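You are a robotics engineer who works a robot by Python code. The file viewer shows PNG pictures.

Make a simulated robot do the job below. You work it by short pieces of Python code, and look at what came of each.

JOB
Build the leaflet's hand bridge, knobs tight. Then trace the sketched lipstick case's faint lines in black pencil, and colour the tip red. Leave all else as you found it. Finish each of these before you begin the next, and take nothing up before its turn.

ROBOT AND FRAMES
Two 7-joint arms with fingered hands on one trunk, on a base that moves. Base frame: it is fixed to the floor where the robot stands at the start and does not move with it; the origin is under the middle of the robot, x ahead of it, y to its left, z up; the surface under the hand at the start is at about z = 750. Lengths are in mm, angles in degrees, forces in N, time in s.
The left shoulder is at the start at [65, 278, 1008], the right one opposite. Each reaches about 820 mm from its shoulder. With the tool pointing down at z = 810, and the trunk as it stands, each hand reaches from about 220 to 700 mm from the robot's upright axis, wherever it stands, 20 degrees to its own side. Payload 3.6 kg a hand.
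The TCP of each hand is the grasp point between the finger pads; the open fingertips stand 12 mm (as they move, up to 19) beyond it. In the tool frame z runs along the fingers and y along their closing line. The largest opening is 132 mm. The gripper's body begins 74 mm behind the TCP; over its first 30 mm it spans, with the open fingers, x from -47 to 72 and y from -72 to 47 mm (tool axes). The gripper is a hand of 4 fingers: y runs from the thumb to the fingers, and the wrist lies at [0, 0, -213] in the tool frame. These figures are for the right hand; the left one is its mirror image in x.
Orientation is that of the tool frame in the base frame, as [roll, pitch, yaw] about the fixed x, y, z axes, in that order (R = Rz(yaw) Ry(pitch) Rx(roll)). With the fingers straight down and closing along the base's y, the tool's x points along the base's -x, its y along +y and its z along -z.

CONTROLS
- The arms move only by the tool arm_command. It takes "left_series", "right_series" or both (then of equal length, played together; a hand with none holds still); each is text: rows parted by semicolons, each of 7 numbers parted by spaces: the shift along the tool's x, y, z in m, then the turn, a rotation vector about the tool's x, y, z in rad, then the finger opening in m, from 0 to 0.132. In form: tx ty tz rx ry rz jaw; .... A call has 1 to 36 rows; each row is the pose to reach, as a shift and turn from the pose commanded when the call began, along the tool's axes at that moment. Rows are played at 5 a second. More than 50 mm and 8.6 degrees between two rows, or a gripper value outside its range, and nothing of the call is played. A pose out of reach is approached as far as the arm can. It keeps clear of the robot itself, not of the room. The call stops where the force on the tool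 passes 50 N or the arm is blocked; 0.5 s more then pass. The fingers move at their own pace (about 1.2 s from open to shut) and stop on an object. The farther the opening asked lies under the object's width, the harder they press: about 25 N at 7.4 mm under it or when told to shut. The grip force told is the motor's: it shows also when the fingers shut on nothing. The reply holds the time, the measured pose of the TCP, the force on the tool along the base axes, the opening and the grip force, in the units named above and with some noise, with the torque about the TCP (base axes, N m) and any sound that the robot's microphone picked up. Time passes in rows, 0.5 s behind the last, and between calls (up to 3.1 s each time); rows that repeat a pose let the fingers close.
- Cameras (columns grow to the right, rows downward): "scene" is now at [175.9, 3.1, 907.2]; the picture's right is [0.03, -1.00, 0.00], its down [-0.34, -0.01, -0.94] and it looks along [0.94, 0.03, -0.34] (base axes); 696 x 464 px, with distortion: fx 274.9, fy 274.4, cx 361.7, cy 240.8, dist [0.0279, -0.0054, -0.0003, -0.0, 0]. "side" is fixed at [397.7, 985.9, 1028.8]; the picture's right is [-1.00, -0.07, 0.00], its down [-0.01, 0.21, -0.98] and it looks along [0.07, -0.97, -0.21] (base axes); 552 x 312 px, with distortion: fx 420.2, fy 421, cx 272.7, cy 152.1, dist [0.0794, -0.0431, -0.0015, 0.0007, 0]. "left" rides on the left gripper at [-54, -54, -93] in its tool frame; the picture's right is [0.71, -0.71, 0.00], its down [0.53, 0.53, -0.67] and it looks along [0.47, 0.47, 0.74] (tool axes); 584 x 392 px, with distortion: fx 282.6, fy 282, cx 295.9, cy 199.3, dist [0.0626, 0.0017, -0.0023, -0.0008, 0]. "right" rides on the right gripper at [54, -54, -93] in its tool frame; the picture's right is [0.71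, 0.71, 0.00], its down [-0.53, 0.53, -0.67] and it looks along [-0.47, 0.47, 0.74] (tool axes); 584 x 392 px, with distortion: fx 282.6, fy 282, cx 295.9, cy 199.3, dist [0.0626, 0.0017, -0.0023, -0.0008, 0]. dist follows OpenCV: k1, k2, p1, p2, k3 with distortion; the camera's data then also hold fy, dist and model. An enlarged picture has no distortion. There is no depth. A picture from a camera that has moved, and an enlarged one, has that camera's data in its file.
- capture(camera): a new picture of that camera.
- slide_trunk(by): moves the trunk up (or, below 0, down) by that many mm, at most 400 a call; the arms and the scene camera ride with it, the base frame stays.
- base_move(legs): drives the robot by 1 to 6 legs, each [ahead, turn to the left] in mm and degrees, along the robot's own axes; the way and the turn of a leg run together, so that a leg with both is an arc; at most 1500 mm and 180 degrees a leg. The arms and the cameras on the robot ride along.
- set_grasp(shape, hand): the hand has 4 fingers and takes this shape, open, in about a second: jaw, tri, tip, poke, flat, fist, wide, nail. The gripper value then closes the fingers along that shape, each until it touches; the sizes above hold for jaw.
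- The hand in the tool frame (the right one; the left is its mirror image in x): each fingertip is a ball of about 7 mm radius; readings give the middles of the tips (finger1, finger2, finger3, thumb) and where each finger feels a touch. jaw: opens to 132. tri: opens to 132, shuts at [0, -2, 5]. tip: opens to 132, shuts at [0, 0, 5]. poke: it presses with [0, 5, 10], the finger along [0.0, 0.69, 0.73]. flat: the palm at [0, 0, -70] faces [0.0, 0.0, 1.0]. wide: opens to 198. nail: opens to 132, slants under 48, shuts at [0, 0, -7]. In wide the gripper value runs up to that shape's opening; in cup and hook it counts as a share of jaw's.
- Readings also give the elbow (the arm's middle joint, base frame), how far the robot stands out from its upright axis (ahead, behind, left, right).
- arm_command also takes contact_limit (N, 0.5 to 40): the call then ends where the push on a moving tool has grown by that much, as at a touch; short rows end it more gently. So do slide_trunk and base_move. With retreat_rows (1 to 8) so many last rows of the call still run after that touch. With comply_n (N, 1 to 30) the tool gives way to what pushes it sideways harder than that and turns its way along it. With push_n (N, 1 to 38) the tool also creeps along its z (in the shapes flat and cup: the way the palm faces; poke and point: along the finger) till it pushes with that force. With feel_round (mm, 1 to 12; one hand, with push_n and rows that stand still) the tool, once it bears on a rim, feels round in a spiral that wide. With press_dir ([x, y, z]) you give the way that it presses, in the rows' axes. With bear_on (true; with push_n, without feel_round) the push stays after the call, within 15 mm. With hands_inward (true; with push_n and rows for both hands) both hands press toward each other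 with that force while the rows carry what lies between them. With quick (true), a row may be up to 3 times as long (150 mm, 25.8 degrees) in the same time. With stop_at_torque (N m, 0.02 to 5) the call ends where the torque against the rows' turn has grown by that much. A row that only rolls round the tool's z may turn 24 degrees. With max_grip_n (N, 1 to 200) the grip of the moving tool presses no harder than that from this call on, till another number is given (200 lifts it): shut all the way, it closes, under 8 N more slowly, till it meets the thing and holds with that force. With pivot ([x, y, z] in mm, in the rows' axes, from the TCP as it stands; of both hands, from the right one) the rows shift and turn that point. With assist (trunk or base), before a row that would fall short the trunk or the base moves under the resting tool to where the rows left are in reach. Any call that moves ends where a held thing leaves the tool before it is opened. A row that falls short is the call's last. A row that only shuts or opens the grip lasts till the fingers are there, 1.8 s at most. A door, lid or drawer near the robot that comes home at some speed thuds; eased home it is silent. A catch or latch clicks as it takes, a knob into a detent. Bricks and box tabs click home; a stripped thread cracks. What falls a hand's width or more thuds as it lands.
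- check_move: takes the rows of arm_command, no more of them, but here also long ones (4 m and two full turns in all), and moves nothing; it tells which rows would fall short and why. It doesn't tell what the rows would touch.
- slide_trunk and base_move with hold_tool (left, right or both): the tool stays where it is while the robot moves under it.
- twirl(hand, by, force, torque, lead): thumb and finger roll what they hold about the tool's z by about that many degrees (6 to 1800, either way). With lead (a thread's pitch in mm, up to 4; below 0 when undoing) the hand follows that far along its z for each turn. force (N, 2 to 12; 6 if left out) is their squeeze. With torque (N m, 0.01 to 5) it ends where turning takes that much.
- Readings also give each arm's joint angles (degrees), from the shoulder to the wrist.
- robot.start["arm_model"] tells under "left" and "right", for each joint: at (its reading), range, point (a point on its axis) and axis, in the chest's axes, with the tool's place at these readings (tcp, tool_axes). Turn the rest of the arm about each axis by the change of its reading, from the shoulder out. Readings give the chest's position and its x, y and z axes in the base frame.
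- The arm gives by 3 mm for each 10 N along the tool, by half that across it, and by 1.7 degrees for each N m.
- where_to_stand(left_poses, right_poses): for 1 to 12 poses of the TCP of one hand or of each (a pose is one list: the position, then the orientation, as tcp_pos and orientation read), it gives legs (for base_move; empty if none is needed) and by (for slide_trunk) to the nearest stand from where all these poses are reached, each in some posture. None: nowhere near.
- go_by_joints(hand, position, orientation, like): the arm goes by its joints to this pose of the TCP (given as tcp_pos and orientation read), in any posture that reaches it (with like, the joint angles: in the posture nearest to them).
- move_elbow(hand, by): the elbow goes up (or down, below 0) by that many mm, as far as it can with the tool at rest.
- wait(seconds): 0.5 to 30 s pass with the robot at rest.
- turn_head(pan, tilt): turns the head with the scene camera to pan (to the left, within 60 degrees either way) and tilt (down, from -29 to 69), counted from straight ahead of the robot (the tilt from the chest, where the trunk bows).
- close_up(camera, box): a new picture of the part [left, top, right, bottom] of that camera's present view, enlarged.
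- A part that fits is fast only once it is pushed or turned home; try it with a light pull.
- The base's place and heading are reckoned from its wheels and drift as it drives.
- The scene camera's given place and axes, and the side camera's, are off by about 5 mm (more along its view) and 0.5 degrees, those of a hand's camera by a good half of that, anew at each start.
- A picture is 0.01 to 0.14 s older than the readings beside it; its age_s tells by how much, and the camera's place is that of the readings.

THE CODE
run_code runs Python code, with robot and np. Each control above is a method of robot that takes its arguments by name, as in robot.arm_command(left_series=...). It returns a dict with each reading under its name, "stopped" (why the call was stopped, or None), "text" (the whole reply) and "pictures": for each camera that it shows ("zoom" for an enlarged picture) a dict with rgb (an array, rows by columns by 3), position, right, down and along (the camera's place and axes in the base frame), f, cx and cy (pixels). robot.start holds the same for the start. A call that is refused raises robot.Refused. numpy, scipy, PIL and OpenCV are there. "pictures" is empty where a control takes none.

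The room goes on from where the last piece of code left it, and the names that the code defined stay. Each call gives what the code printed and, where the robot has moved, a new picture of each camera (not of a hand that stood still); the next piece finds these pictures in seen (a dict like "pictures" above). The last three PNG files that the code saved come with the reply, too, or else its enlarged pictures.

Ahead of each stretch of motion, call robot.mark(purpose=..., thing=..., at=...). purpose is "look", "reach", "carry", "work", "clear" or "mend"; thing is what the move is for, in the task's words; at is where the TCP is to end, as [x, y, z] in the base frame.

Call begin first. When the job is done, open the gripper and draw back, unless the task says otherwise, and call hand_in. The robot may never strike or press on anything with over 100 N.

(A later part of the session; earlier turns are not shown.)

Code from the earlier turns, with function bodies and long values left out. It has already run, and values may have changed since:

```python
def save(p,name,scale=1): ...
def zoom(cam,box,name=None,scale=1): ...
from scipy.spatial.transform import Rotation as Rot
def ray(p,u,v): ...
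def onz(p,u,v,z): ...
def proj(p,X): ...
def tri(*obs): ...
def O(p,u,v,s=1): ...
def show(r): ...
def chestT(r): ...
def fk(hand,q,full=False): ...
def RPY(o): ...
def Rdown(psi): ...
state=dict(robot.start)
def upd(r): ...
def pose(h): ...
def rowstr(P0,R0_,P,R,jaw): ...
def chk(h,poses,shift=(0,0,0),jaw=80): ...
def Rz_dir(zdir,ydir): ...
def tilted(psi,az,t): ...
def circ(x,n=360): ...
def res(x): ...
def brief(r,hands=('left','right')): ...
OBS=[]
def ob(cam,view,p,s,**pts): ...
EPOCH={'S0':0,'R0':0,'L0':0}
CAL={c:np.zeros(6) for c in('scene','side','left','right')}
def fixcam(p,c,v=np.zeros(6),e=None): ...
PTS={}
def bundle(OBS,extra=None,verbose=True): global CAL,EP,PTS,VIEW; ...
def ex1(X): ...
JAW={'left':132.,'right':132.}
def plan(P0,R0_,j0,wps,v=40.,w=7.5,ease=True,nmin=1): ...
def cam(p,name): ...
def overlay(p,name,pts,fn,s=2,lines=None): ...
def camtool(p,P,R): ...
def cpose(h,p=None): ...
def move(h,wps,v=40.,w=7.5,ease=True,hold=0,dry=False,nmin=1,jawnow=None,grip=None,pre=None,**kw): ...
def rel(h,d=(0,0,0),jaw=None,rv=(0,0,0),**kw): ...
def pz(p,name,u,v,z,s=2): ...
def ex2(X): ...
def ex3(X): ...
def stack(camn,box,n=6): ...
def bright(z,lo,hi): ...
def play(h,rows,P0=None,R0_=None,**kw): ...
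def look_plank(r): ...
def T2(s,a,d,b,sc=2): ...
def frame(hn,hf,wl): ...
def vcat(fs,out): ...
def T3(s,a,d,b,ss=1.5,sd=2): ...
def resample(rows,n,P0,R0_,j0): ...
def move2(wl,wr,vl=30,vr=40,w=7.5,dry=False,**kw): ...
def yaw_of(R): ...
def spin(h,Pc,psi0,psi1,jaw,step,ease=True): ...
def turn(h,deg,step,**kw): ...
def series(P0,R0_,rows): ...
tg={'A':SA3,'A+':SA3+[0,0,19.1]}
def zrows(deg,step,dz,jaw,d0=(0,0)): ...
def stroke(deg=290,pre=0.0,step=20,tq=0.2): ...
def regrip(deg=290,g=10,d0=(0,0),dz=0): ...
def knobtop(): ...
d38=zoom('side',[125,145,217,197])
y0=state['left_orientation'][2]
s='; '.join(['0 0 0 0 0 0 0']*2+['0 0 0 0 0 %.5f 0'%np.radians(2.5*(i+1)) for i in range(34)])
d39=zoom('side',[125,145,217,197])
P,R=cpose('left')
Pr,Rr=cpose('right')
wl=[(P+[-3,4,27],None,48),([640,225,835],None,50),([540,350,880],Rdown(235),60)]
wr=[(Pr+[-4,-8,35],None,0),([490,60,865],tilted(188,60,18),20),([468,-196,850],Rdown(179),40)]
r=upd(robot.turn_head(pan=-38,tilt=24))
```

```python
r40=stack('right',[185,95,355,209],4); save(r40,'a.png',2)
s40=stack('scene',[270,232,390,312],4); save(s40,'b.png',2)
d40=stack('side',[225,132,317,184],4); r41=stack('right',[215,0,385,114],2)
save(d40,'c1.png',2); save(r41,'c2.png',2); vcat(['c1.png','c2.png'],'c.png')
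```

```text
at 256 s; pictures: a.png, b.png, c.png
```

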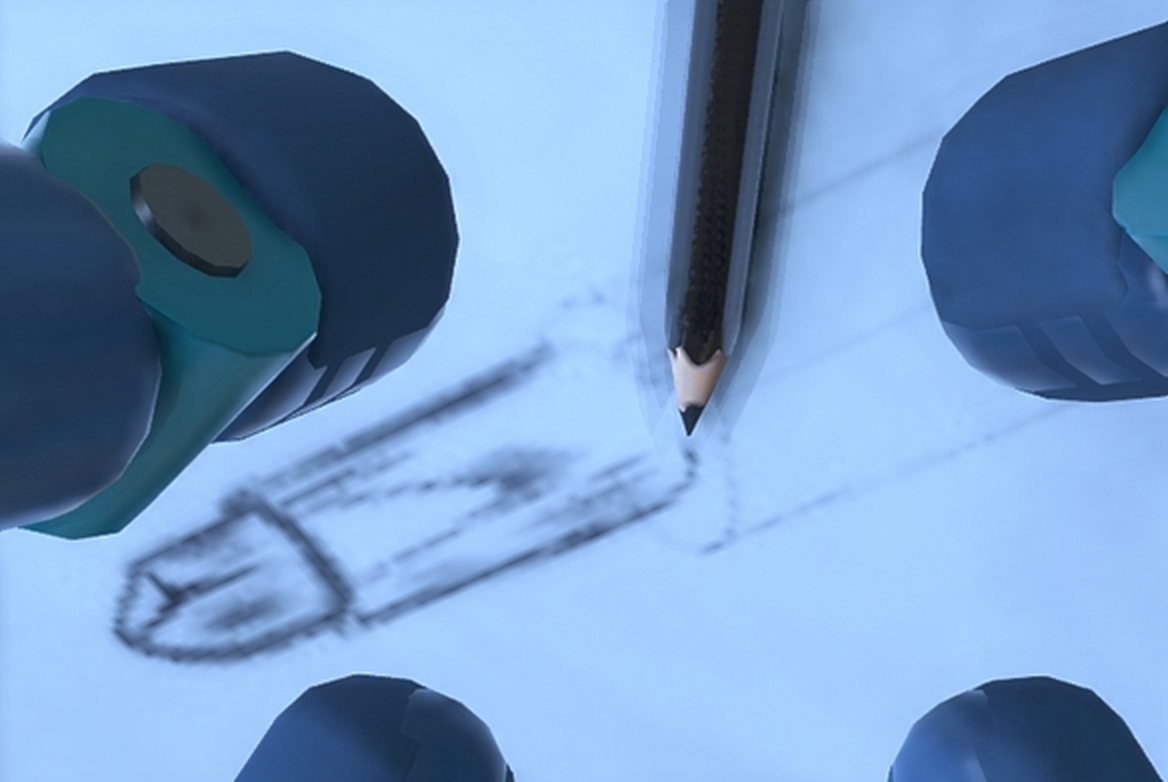

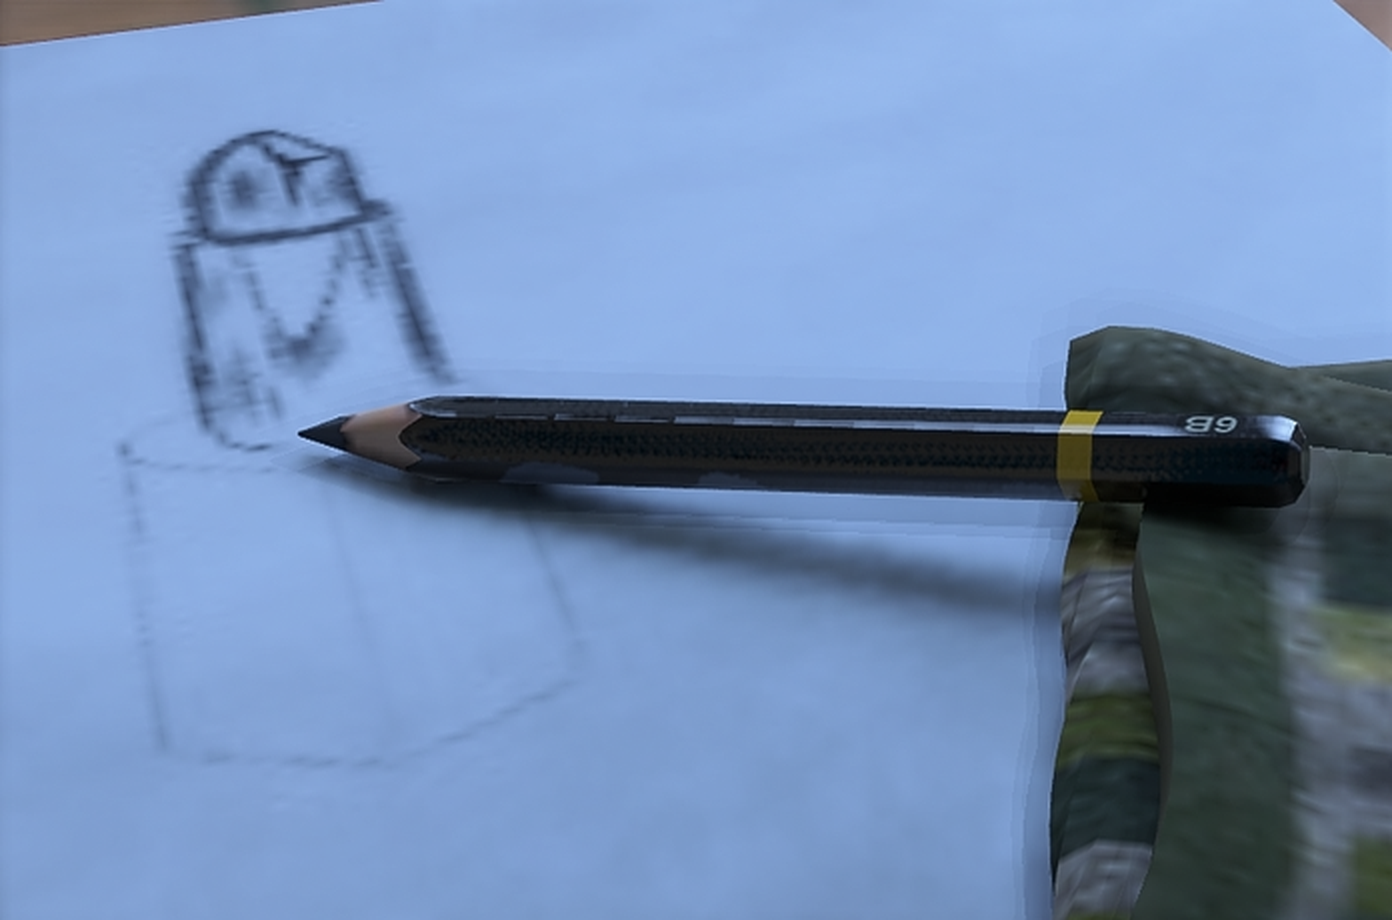

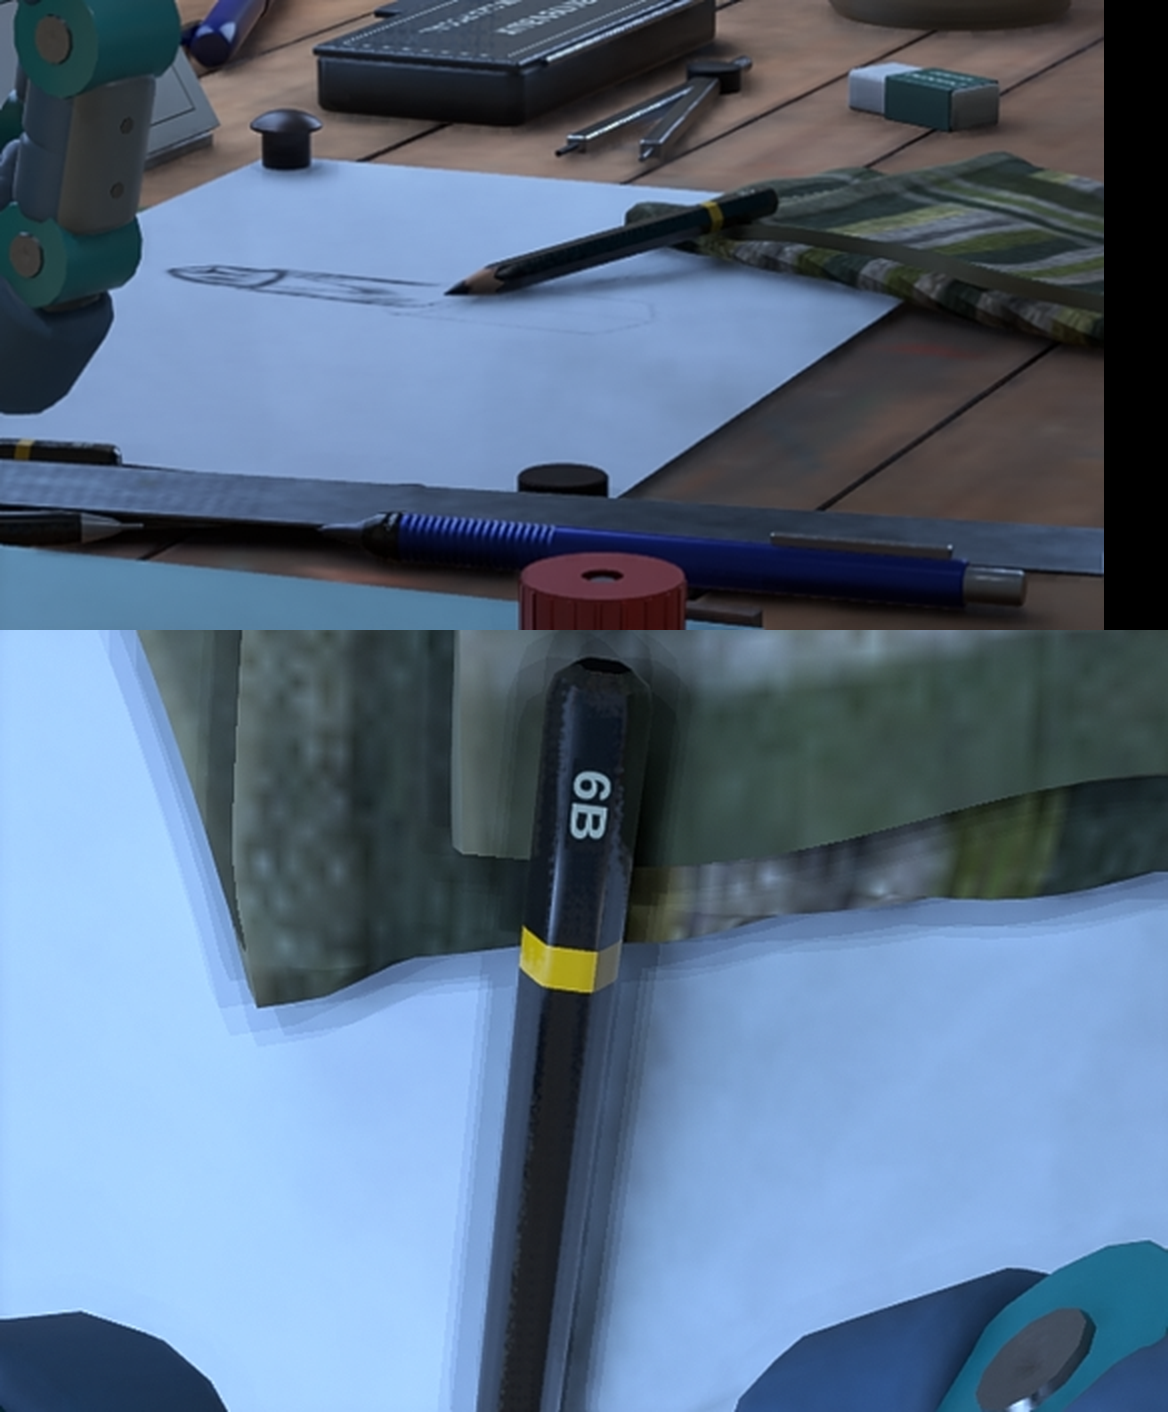

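```python
import inspect
for c in ['scene','side','right']:
    p=robot.capture(camera=c)['pictures'][c]; save(p,'ov_'+c+'.png',2)
print(state['right_tcp_pos'],state['right_orientation'],state['right_joint angles'],state['right_elbow'],state['chest position'],state['trunk travel left (down, up)'])
print(sorted({o[2] for o in OBS})); print(sorted(PTS))
```

```text
[466.7, -195.3, 849.6] [-179.3, -0.6, 178.8] [77.0, 59.2, -53.8, 128.6, 95.3, -100.3, -3.5] [415.8, -473.3, 1010.9] [130.8, 0.6, 1006.7] [-283.0, 392.0]
['D', 'L0', 'L1', 'L11', 'L2', 'L5', 'L6', 'L9', 'R0', 'R1', 'S0', 'S1', 'S11', 'S12', 'S2', 'S6', 'S9']
['A2_Lf', 'A2_Ln', 'A2_Rf', 'A2_Rn', 'A2_bLn', 'A2_bRn', 'A2top', 'A_Lf', 'A_Ln', 'A_Rf', 'A_Rn', 'A_bLn', 'A_bRn', 'Atop', 'B1', 'B2_a', 'B2_b', 'B2_c', 'B2_d', 'B2top', 'B3_Ln', 'B3_Rn', 'B3_bLn', 'B3_bRn', 'B3top', 'B4_Ln', 'B4_Rn', 'B4_bLn', 'B4top', 'Btop', 'bat1a', 'bat1b', 'dNL', 'hF', 'hN', 'kF', 'kN', 'mFL', 'mFR', 'mNL', 'mNR', 'n1', 'n2', 'n3', 'pFL', 'pFR', 'pNL', 'pNR', 'pNRb']
at 256 s; pictures: ov_scene.png, ov_side.png, ov_right.png
```

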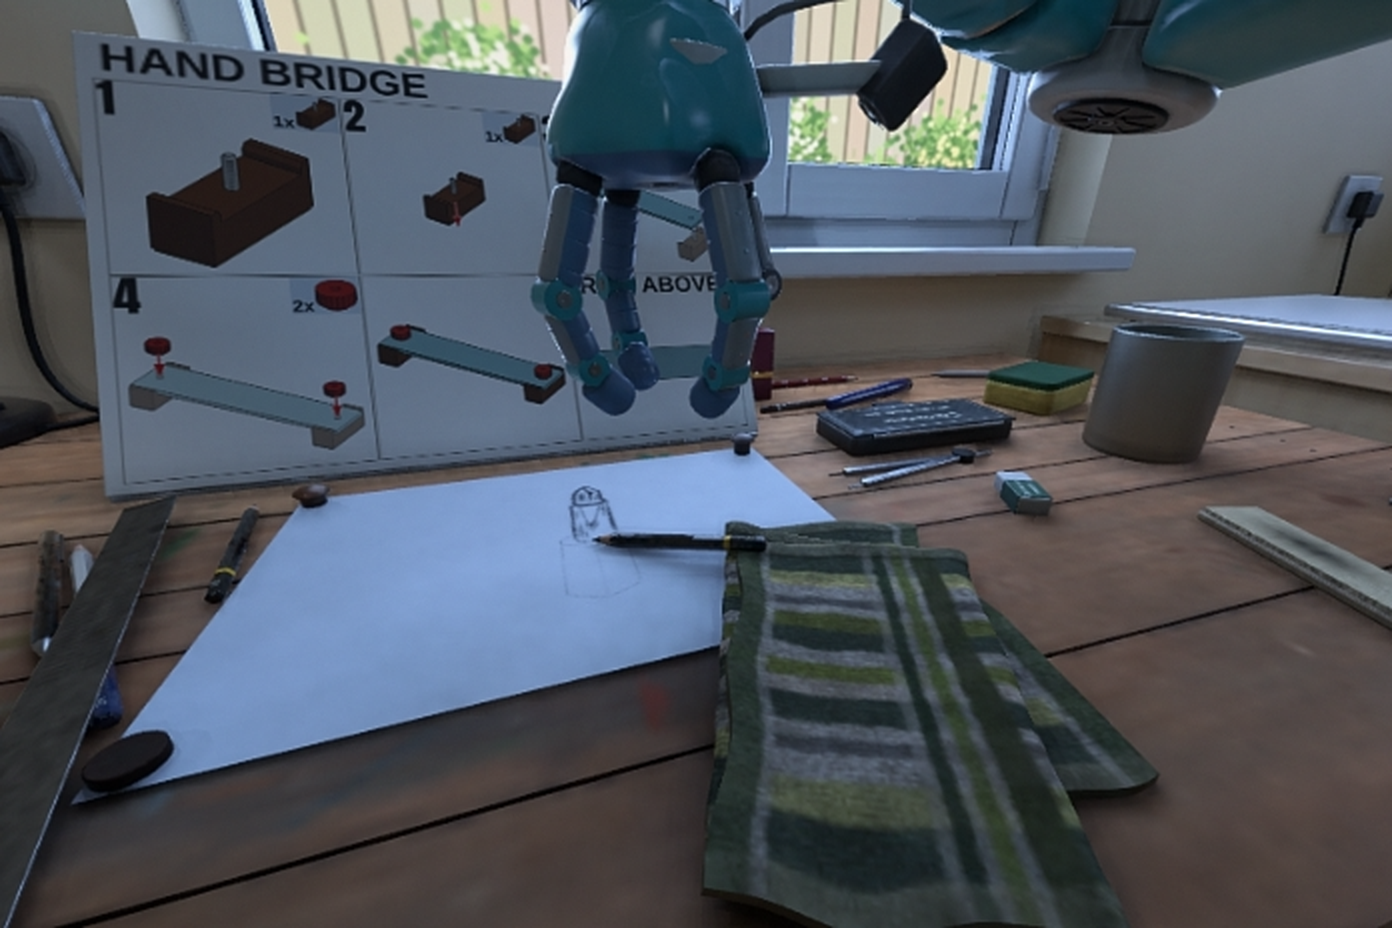

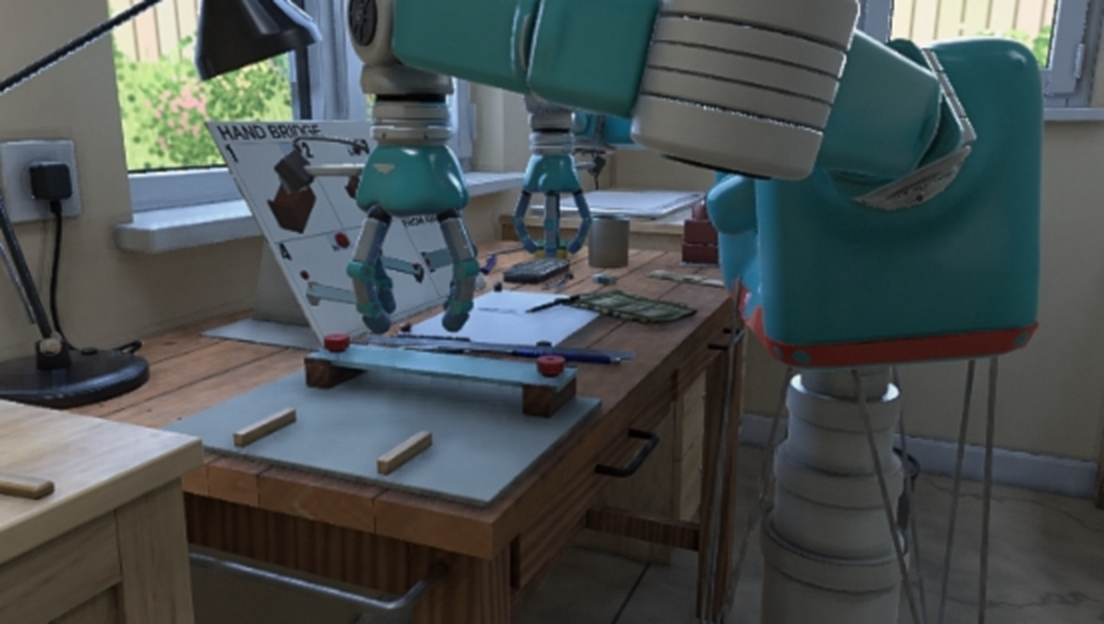

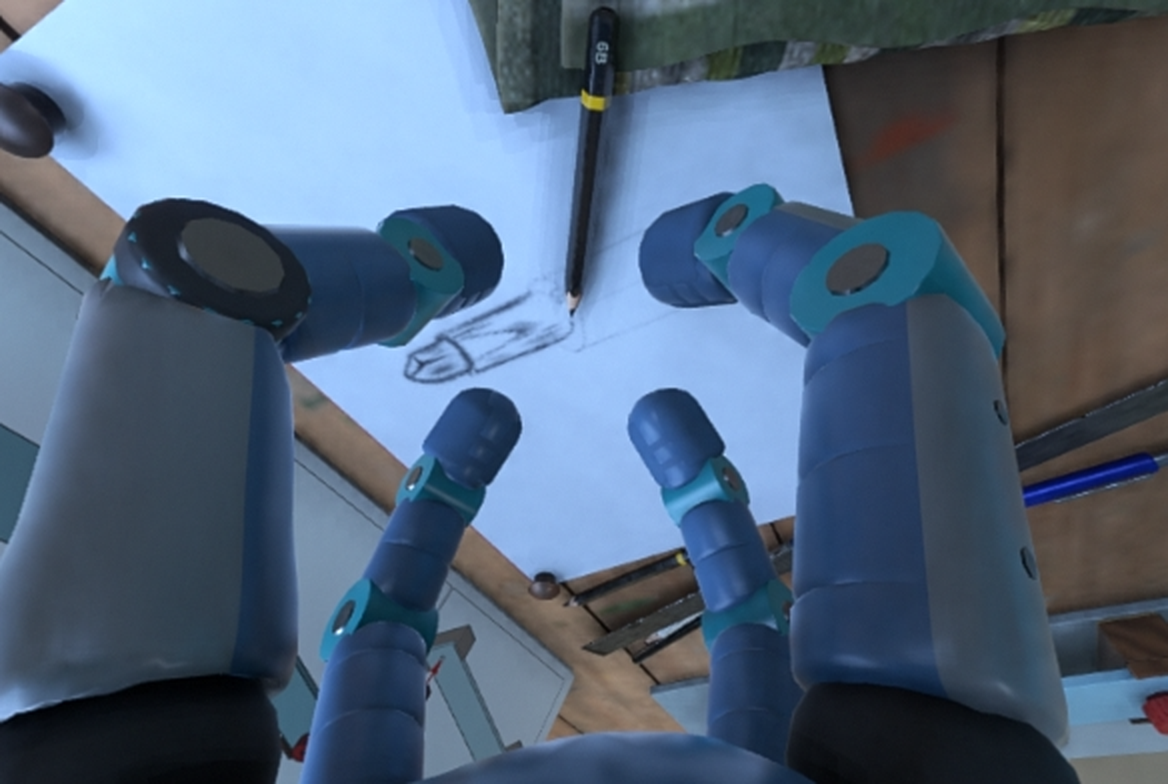

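```python
r42=stack('right',[190,110,350,217],8); save(bright(r42,40,255),'a.png',2)
r43=stack('right',[220,0,380,107],8); save(bright(r43,0,200),'b.png',2)
s42=stack('scene',[270,230,400,317],8); save(bright(s42,0,230),'c.png',2)
print(r42['rgb'].shape,s42['rgb'].shape,r42['f'],s42['f'])
```

```text
(391, 584, 3) (460, 696, 3) 1038.6 1453.4
at 256 s; pictures: a.png, b.png, c.png
```

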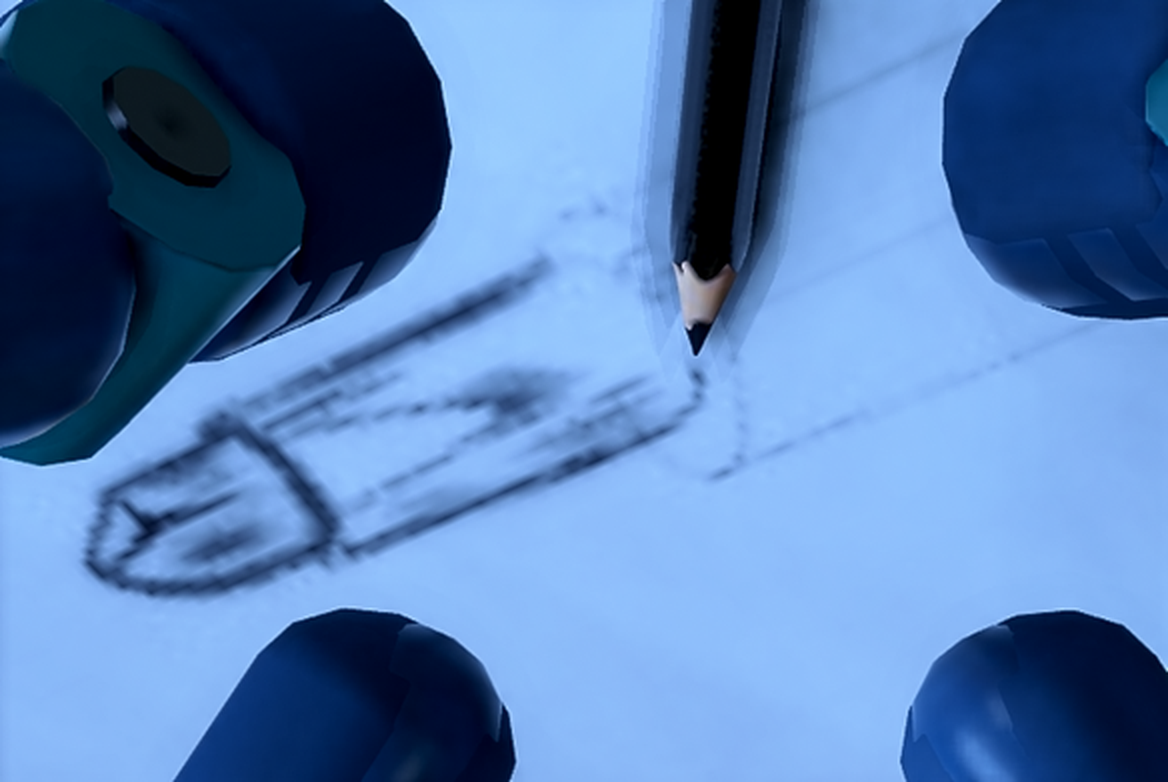

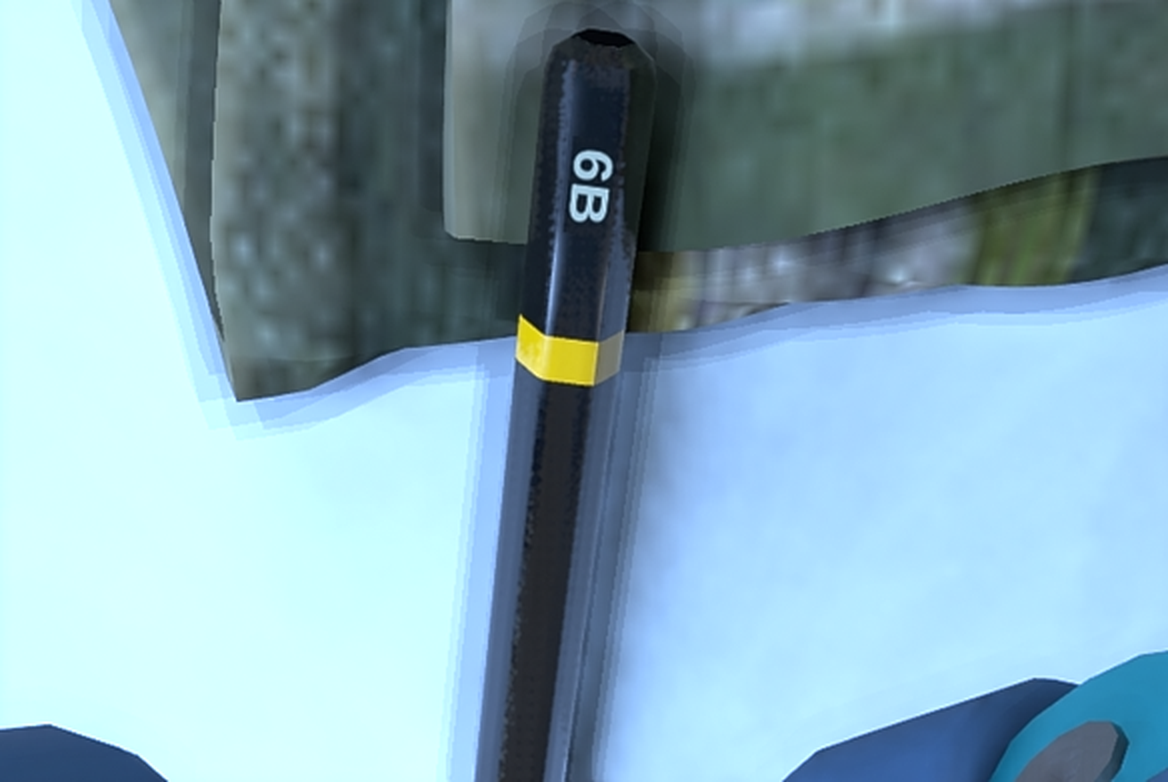

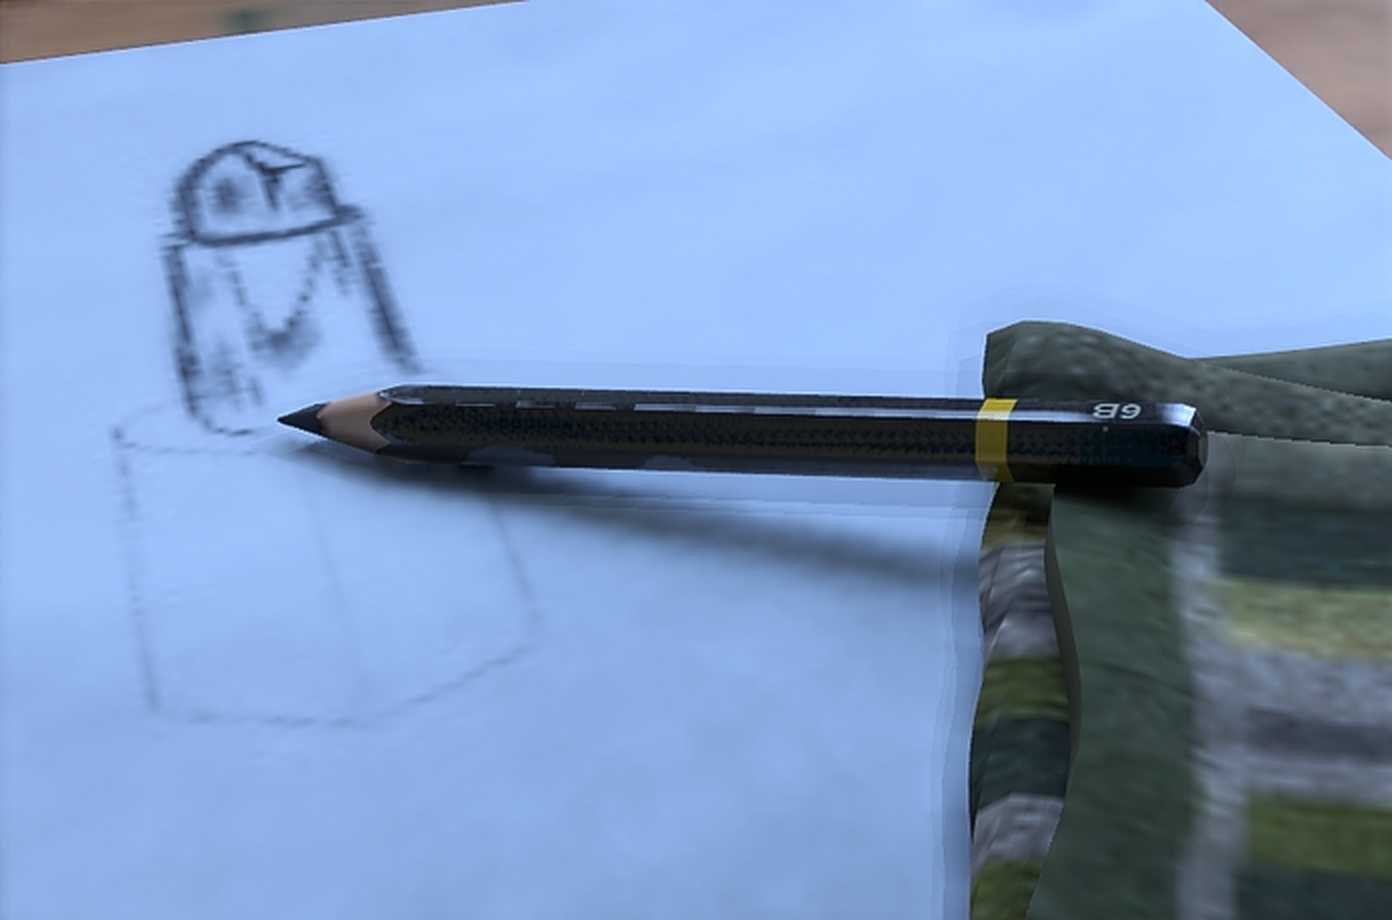

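```python
print(EPOCH)
ob('right','R40',r42,2,ptip=(696,356),skY=(152,524),skBL=(335,533),skBR=(232,425),skTL=(738,462))
ob('right','R40',r43,2,p6=(592,166),pB=(589,205),pb1=(593,385),pb2=(597,342))
ob('scene','S40',s42,2,ptip=(278,420),skY=(270,174),skBL=(195,240),skBR=(340,218),skTL=(120,440),p6=(1130,409),pB=(1104,411),pb1=(977,420),pb2=(1004,421))
ob('side','D',d40,2,ptip=(445,294))
for n in ['ptip','skY','skBL','skBR','skTL','p6','pB','pb1','pb2']:
    print(n,tri(*[(cam(o[3],o[1]),o[4],o[5]) for o in OBS if o[0]==n]))
CAL0={k:v.copy() for k,v in CAL.items()}
```

```text
{'S0': 0, 'R0': 0, 'L0': 0}
ptip (array([ 505.91, -164.54,  754.12]), [0.4, 0.5, 0.3])
skY (array([ 566.73, -192.14,  751.2 ]), [0.4, 0.4])
skBL (array([ 553.16, -176.62,  751.95]), [0.7, 0.7])
skBR (array([ 549.31, -193.19,  751.45]), [0.8, 0.8])
skTL (array([ 514.23, -151.08,  752.29]), [0.7, 0.7])
p6 (array([ 435.27, -218.6 ,  768.69]), [1.0, 1.0])
pB (array([ 437.16, -217.01,  768.15]), [1.0, 1.0])
pb1 (array([ 445.5 , -208.32,  766.37]), [0.9, 0.9])
pb2 (array([ 443.32, -210.08,  766.61]), [1.1, 1.1])
at 256 s; pictures: none, as the robot has not moved
```

```python
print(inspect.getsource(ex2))
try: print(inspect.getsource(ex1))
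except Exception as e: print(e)
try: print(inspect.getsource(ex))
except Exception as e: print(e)
def ex4(X): return ex3(X)+[(X[n][2]-750.6)/.5 for n in X if n.startswith('sk')]
X=bundle(OBS,ex4,True)
for n in ['ptip','skY','skBL','skBR','skTL','p6','pB','pb1','pb2']: print(n,X[n])
```

```text
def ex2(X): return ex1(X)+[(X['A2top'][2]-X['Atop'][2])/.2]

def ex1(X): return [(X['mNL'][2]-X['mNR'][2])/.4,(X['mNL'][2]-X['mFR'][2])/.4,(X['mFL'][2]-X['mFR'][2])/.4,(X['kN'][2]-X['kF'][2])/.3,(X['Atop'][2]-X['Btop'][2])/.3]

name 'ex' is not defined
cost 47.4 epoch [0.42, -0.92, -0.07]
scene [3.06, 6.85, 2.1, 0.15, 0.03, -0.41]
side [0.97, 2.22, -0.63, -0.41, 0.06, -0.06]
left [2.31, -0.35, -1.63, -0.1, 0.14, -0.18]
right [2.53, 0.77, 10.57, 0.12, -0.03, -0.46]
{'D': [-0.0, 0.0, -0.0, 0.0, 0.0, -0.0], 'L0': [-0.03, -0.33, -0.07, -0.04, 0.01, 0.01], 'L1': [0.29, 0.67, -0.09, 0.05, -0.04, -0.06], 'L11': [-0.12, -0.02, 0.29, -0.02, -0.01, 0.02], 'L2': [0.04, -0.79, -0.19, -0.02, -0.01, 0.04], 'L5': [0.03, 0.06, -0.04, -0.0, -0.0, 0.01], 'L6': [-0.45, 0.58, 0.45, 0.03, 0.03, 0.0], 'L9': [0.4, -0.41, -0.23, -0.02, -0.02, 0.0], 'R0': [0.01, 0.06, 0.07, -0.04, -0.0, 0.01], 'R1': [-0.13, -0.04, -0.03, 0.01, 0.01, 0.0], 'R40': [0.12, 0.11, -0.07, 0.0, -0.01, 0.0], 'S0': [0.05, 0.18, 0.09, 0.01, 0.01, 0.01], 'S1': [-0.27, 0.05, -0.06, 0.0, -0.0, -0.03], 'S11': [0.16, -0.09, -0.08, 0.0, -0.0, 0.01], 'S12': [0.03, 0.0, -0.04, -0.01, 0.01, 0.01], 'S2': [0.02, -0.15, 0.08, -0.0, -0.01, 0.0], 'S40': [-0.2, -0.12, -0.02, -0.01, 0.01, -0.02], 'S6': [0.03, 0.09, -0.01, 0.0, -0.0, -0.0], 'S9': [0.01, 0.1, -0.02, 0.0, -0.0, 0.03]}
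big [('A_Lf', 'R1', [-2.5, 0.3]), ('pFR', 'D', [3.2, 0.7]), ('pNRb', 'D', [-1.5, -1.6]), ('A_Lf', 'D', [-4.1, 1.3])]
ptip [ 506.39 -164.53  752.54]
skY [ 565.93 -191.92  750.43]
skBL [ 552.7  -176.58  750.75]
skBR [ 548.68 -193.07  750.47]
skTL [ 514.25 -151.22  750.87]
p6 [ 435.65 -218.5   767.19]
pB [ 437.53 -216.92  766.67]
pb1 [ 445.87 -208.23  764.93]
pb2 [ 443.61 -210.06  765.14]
at 256 s; pictures: none, as the robot has not moved
```

```python
def cposeN(h,n=8):
    L=[cpose(h) for i in range(n)]
    return np.mean([l[0] for l in L],0),Rot.from_matrix(np.array([l[1] for l in L])).mean().as_matrix(),np.std([l[0] for l in L],0)
P,R,sd=cposeN('right'); print(P,Rot.from_matrix(R).as_euler('xyz',degrees=True),sd,state['right_fingertips'])
tipB=X['ptip'].copy(); 
top=(X['p6']+X['pB'])/2
d=top-tipB; d/=np.linalg.norm(d); up=np.array([0,0,1.])-d*d[2]; up/=np.linalg.norm(up)
ax=top-3.6*up; dB=(ax-tipB)/np.linalg.norm(ax-tipB); print(dB,np.degrees(np.arctan2(-dB[1],-dB[0])),np.degrees(np.arcsin(dB[2])))
G=tipB+47*dB; print(G)
def circ(C,r,n,k=40):
    n=np.array(n,float)/np.linalg.norm(n); a=np.cross(n,[0.3,0.2,1]); a/=np.linalg.norm(a); b=np.cross(n,a)
    return np.array([C+r*(np.cos(t)*a+np.sin(t)*b) for t in np.linspace(0,2*np.pi,k)])
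ft=np.array(list(state['right_fingertips'].values()) if isinstance(state['right_fingertips'],dict) else state['right_fingertips'],float); print(ft)
zs=zoom('scene',[280,150,400,230]); pr=robot.capture(camera='right')['pictures']['right']
tipsW=[P+R@np.array(t) for t in [[26.5,0,5],[0,26.5,5],[-26.5,0,5],[0,-26.5,5]]]
overlay(zs,'scene',{},'a.png',2,[circ(t,7,t-cam(zs,'scene')['position']) for t in tipsW])
psiB=np.degrees(np.arctan2(-dB[1],-dB[0]))+135; Rg=Rdown(psiB); print(psiB)
tp=[np.array([G[0],G[1],764])+Rg@np.array(t) for t in [[22.5,0,5],[0,22.5,5],[-22.5,0,5],[0,-22.5,5]]]
overlay(pr,'right',{'G':G},'b.png',2,[circ(t,7,t-cam(pr,'right')['position']) for t in tipsW]+[circ(t,8,[0,0,1]) for t in tp]+[np.array([tipB,tipB+96*dB])])
overlay(s42,'scene',{'G':G},'c.png',2,[circ(t,7,t-cam(s42,'scene')['position']) for t in tp]+[np.array([tipB,tipB+96*dB])])
```

```text
[ 466.61 -195.18  847.38] [-179.58   -0.46  178.72] [0. 0. 0.] [[27.8, 0.2, 4.7], [-0.2, 26.6, 5.4], [-26.9, 0.7, 5.1], [-0.5, -26.7, 5.1]]
[-0.79 -0.6   0.12] 37.30163099672665 6.990658756004696
[ 469.28 -192.8   758.26]
[[ 27.8   0.2   4.7]
 [ -0.2  26.6   5.4]
 [-26.9   0.7   5.1]
 [ -0.5 -26.7   5.1]]
172.30163099672666
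at 256 s; pictures: a.png, b.png, c.png
```

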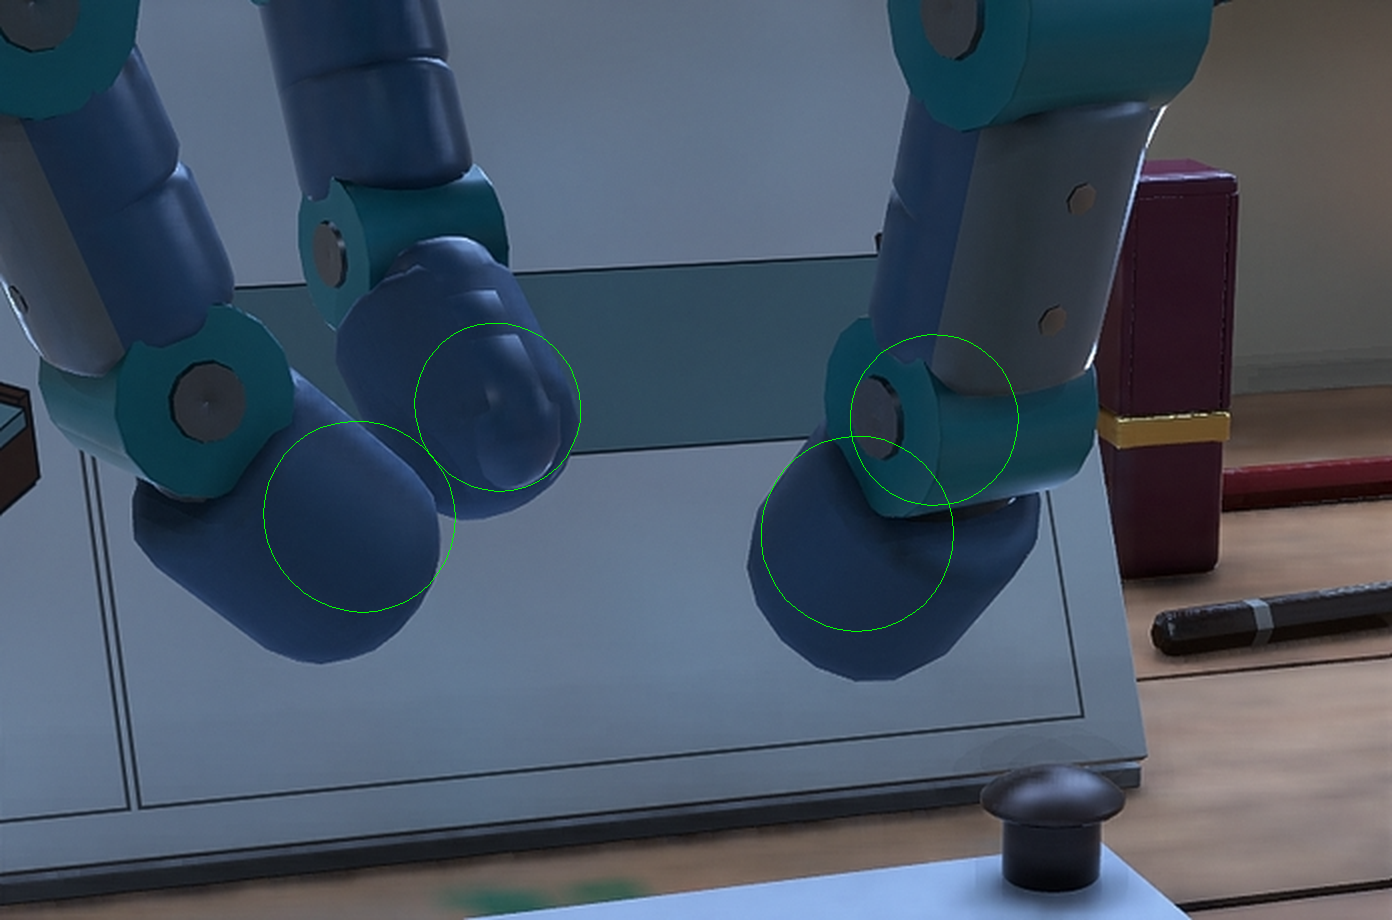

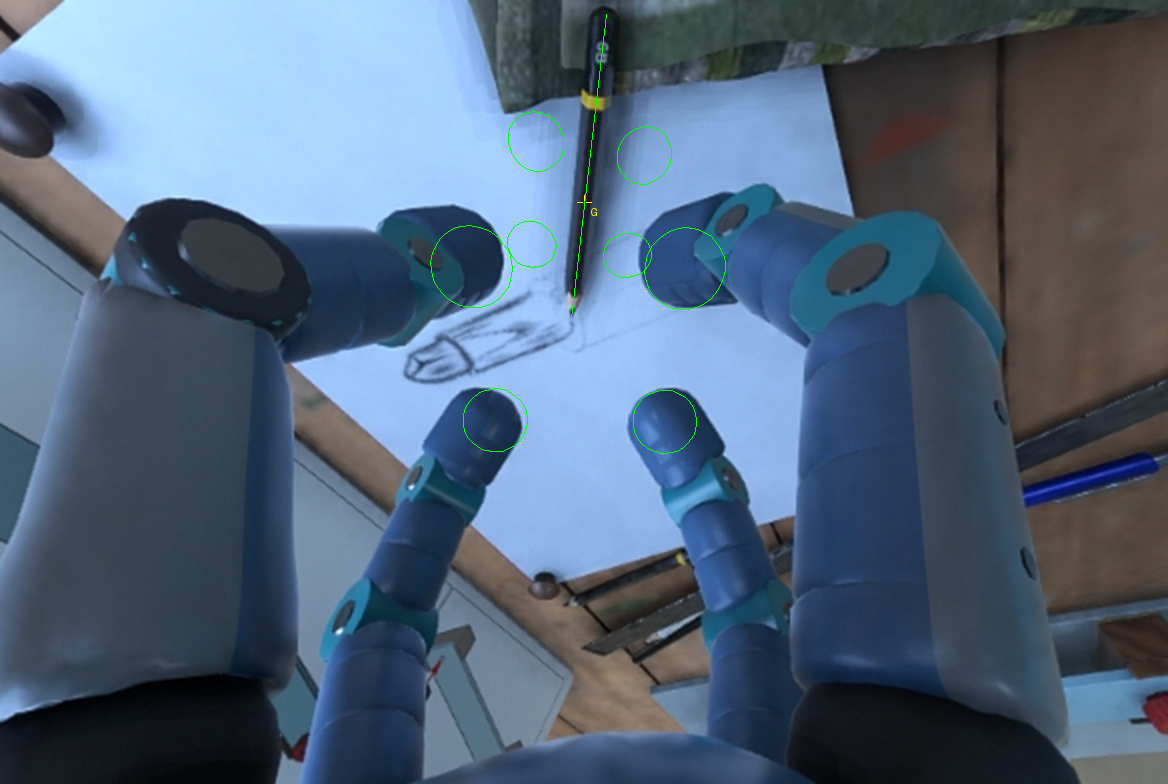

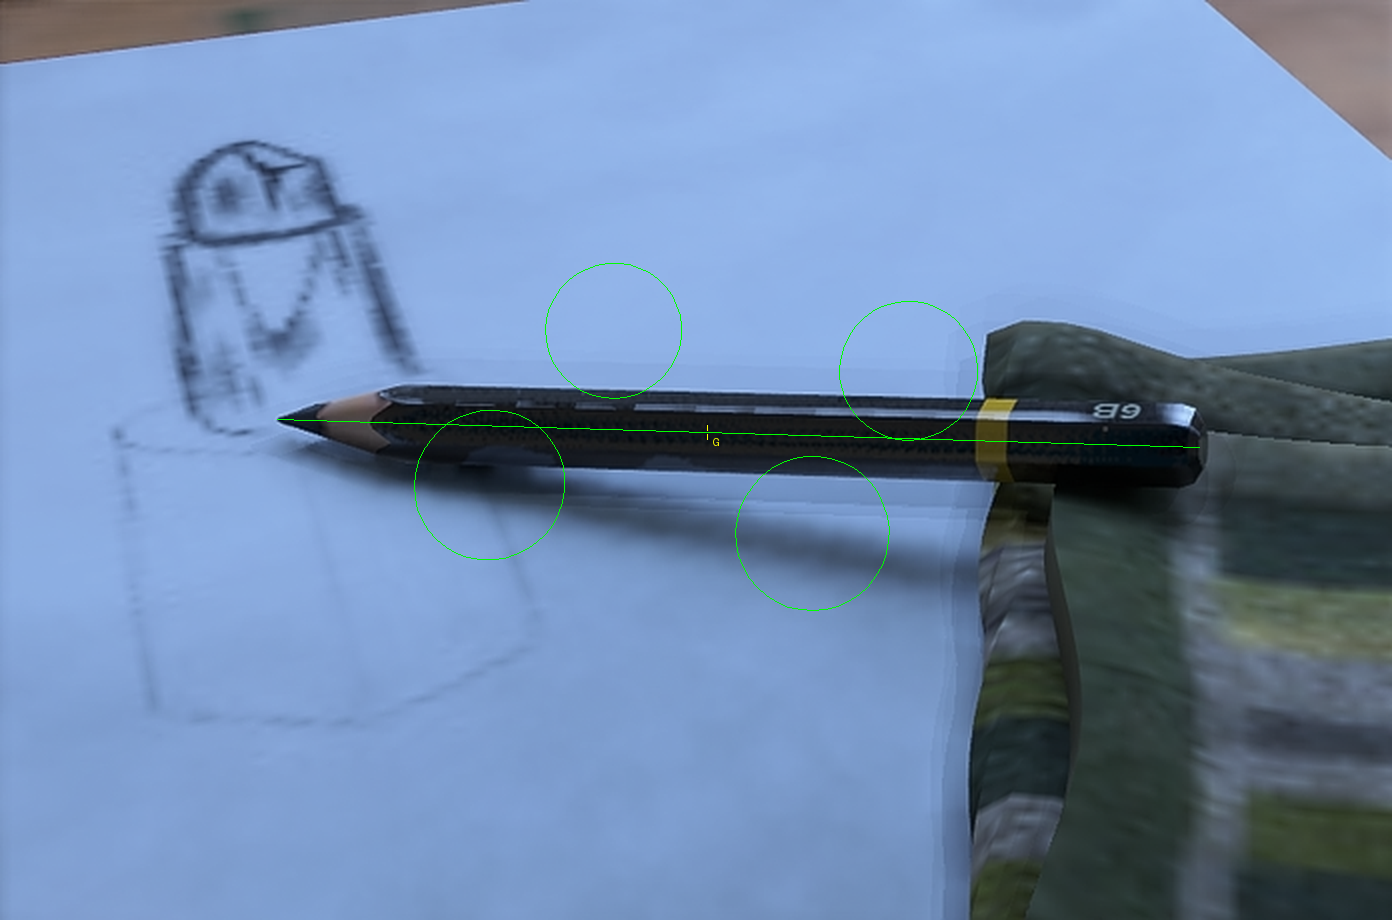

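```python
G=tipB+44*dB
robot.mark(purpose='reach',thing='black pencil',at=[round(G[0]),round(G[1]),766])
r=move('right',[([G[0],G[1],790],Rg,30),([G[0],G[1],769],Rg,30)],v=25)
s43=stack('scene',[270,220,400,307],3); save(bright(s43,0,230),'a.png',2)
r44=zoom('right',[200,100,400,300],'b.png',2)
```

```text
t=257.4 stopped=None
right pos [473.7, -192.0, 768.9] ori [-180.0, 0.1, 172.3] F [-0.6, 0.1, 0.5] M [-0.02, -0.04, -0.04] w 29.0 gf 0.0
  cam pose [ 472.52 -192.89  768.68] [-179.94, 0.15, 172.44] | tips [[20.6, 0.0, 5.0], [-0.1, 20.9, 5.5], [-21.1, 0.2, 5.5], [0.0, -21.0, 4.8]] {}
at 257 s; pictures: scene, right, side, a.png, b.png
```

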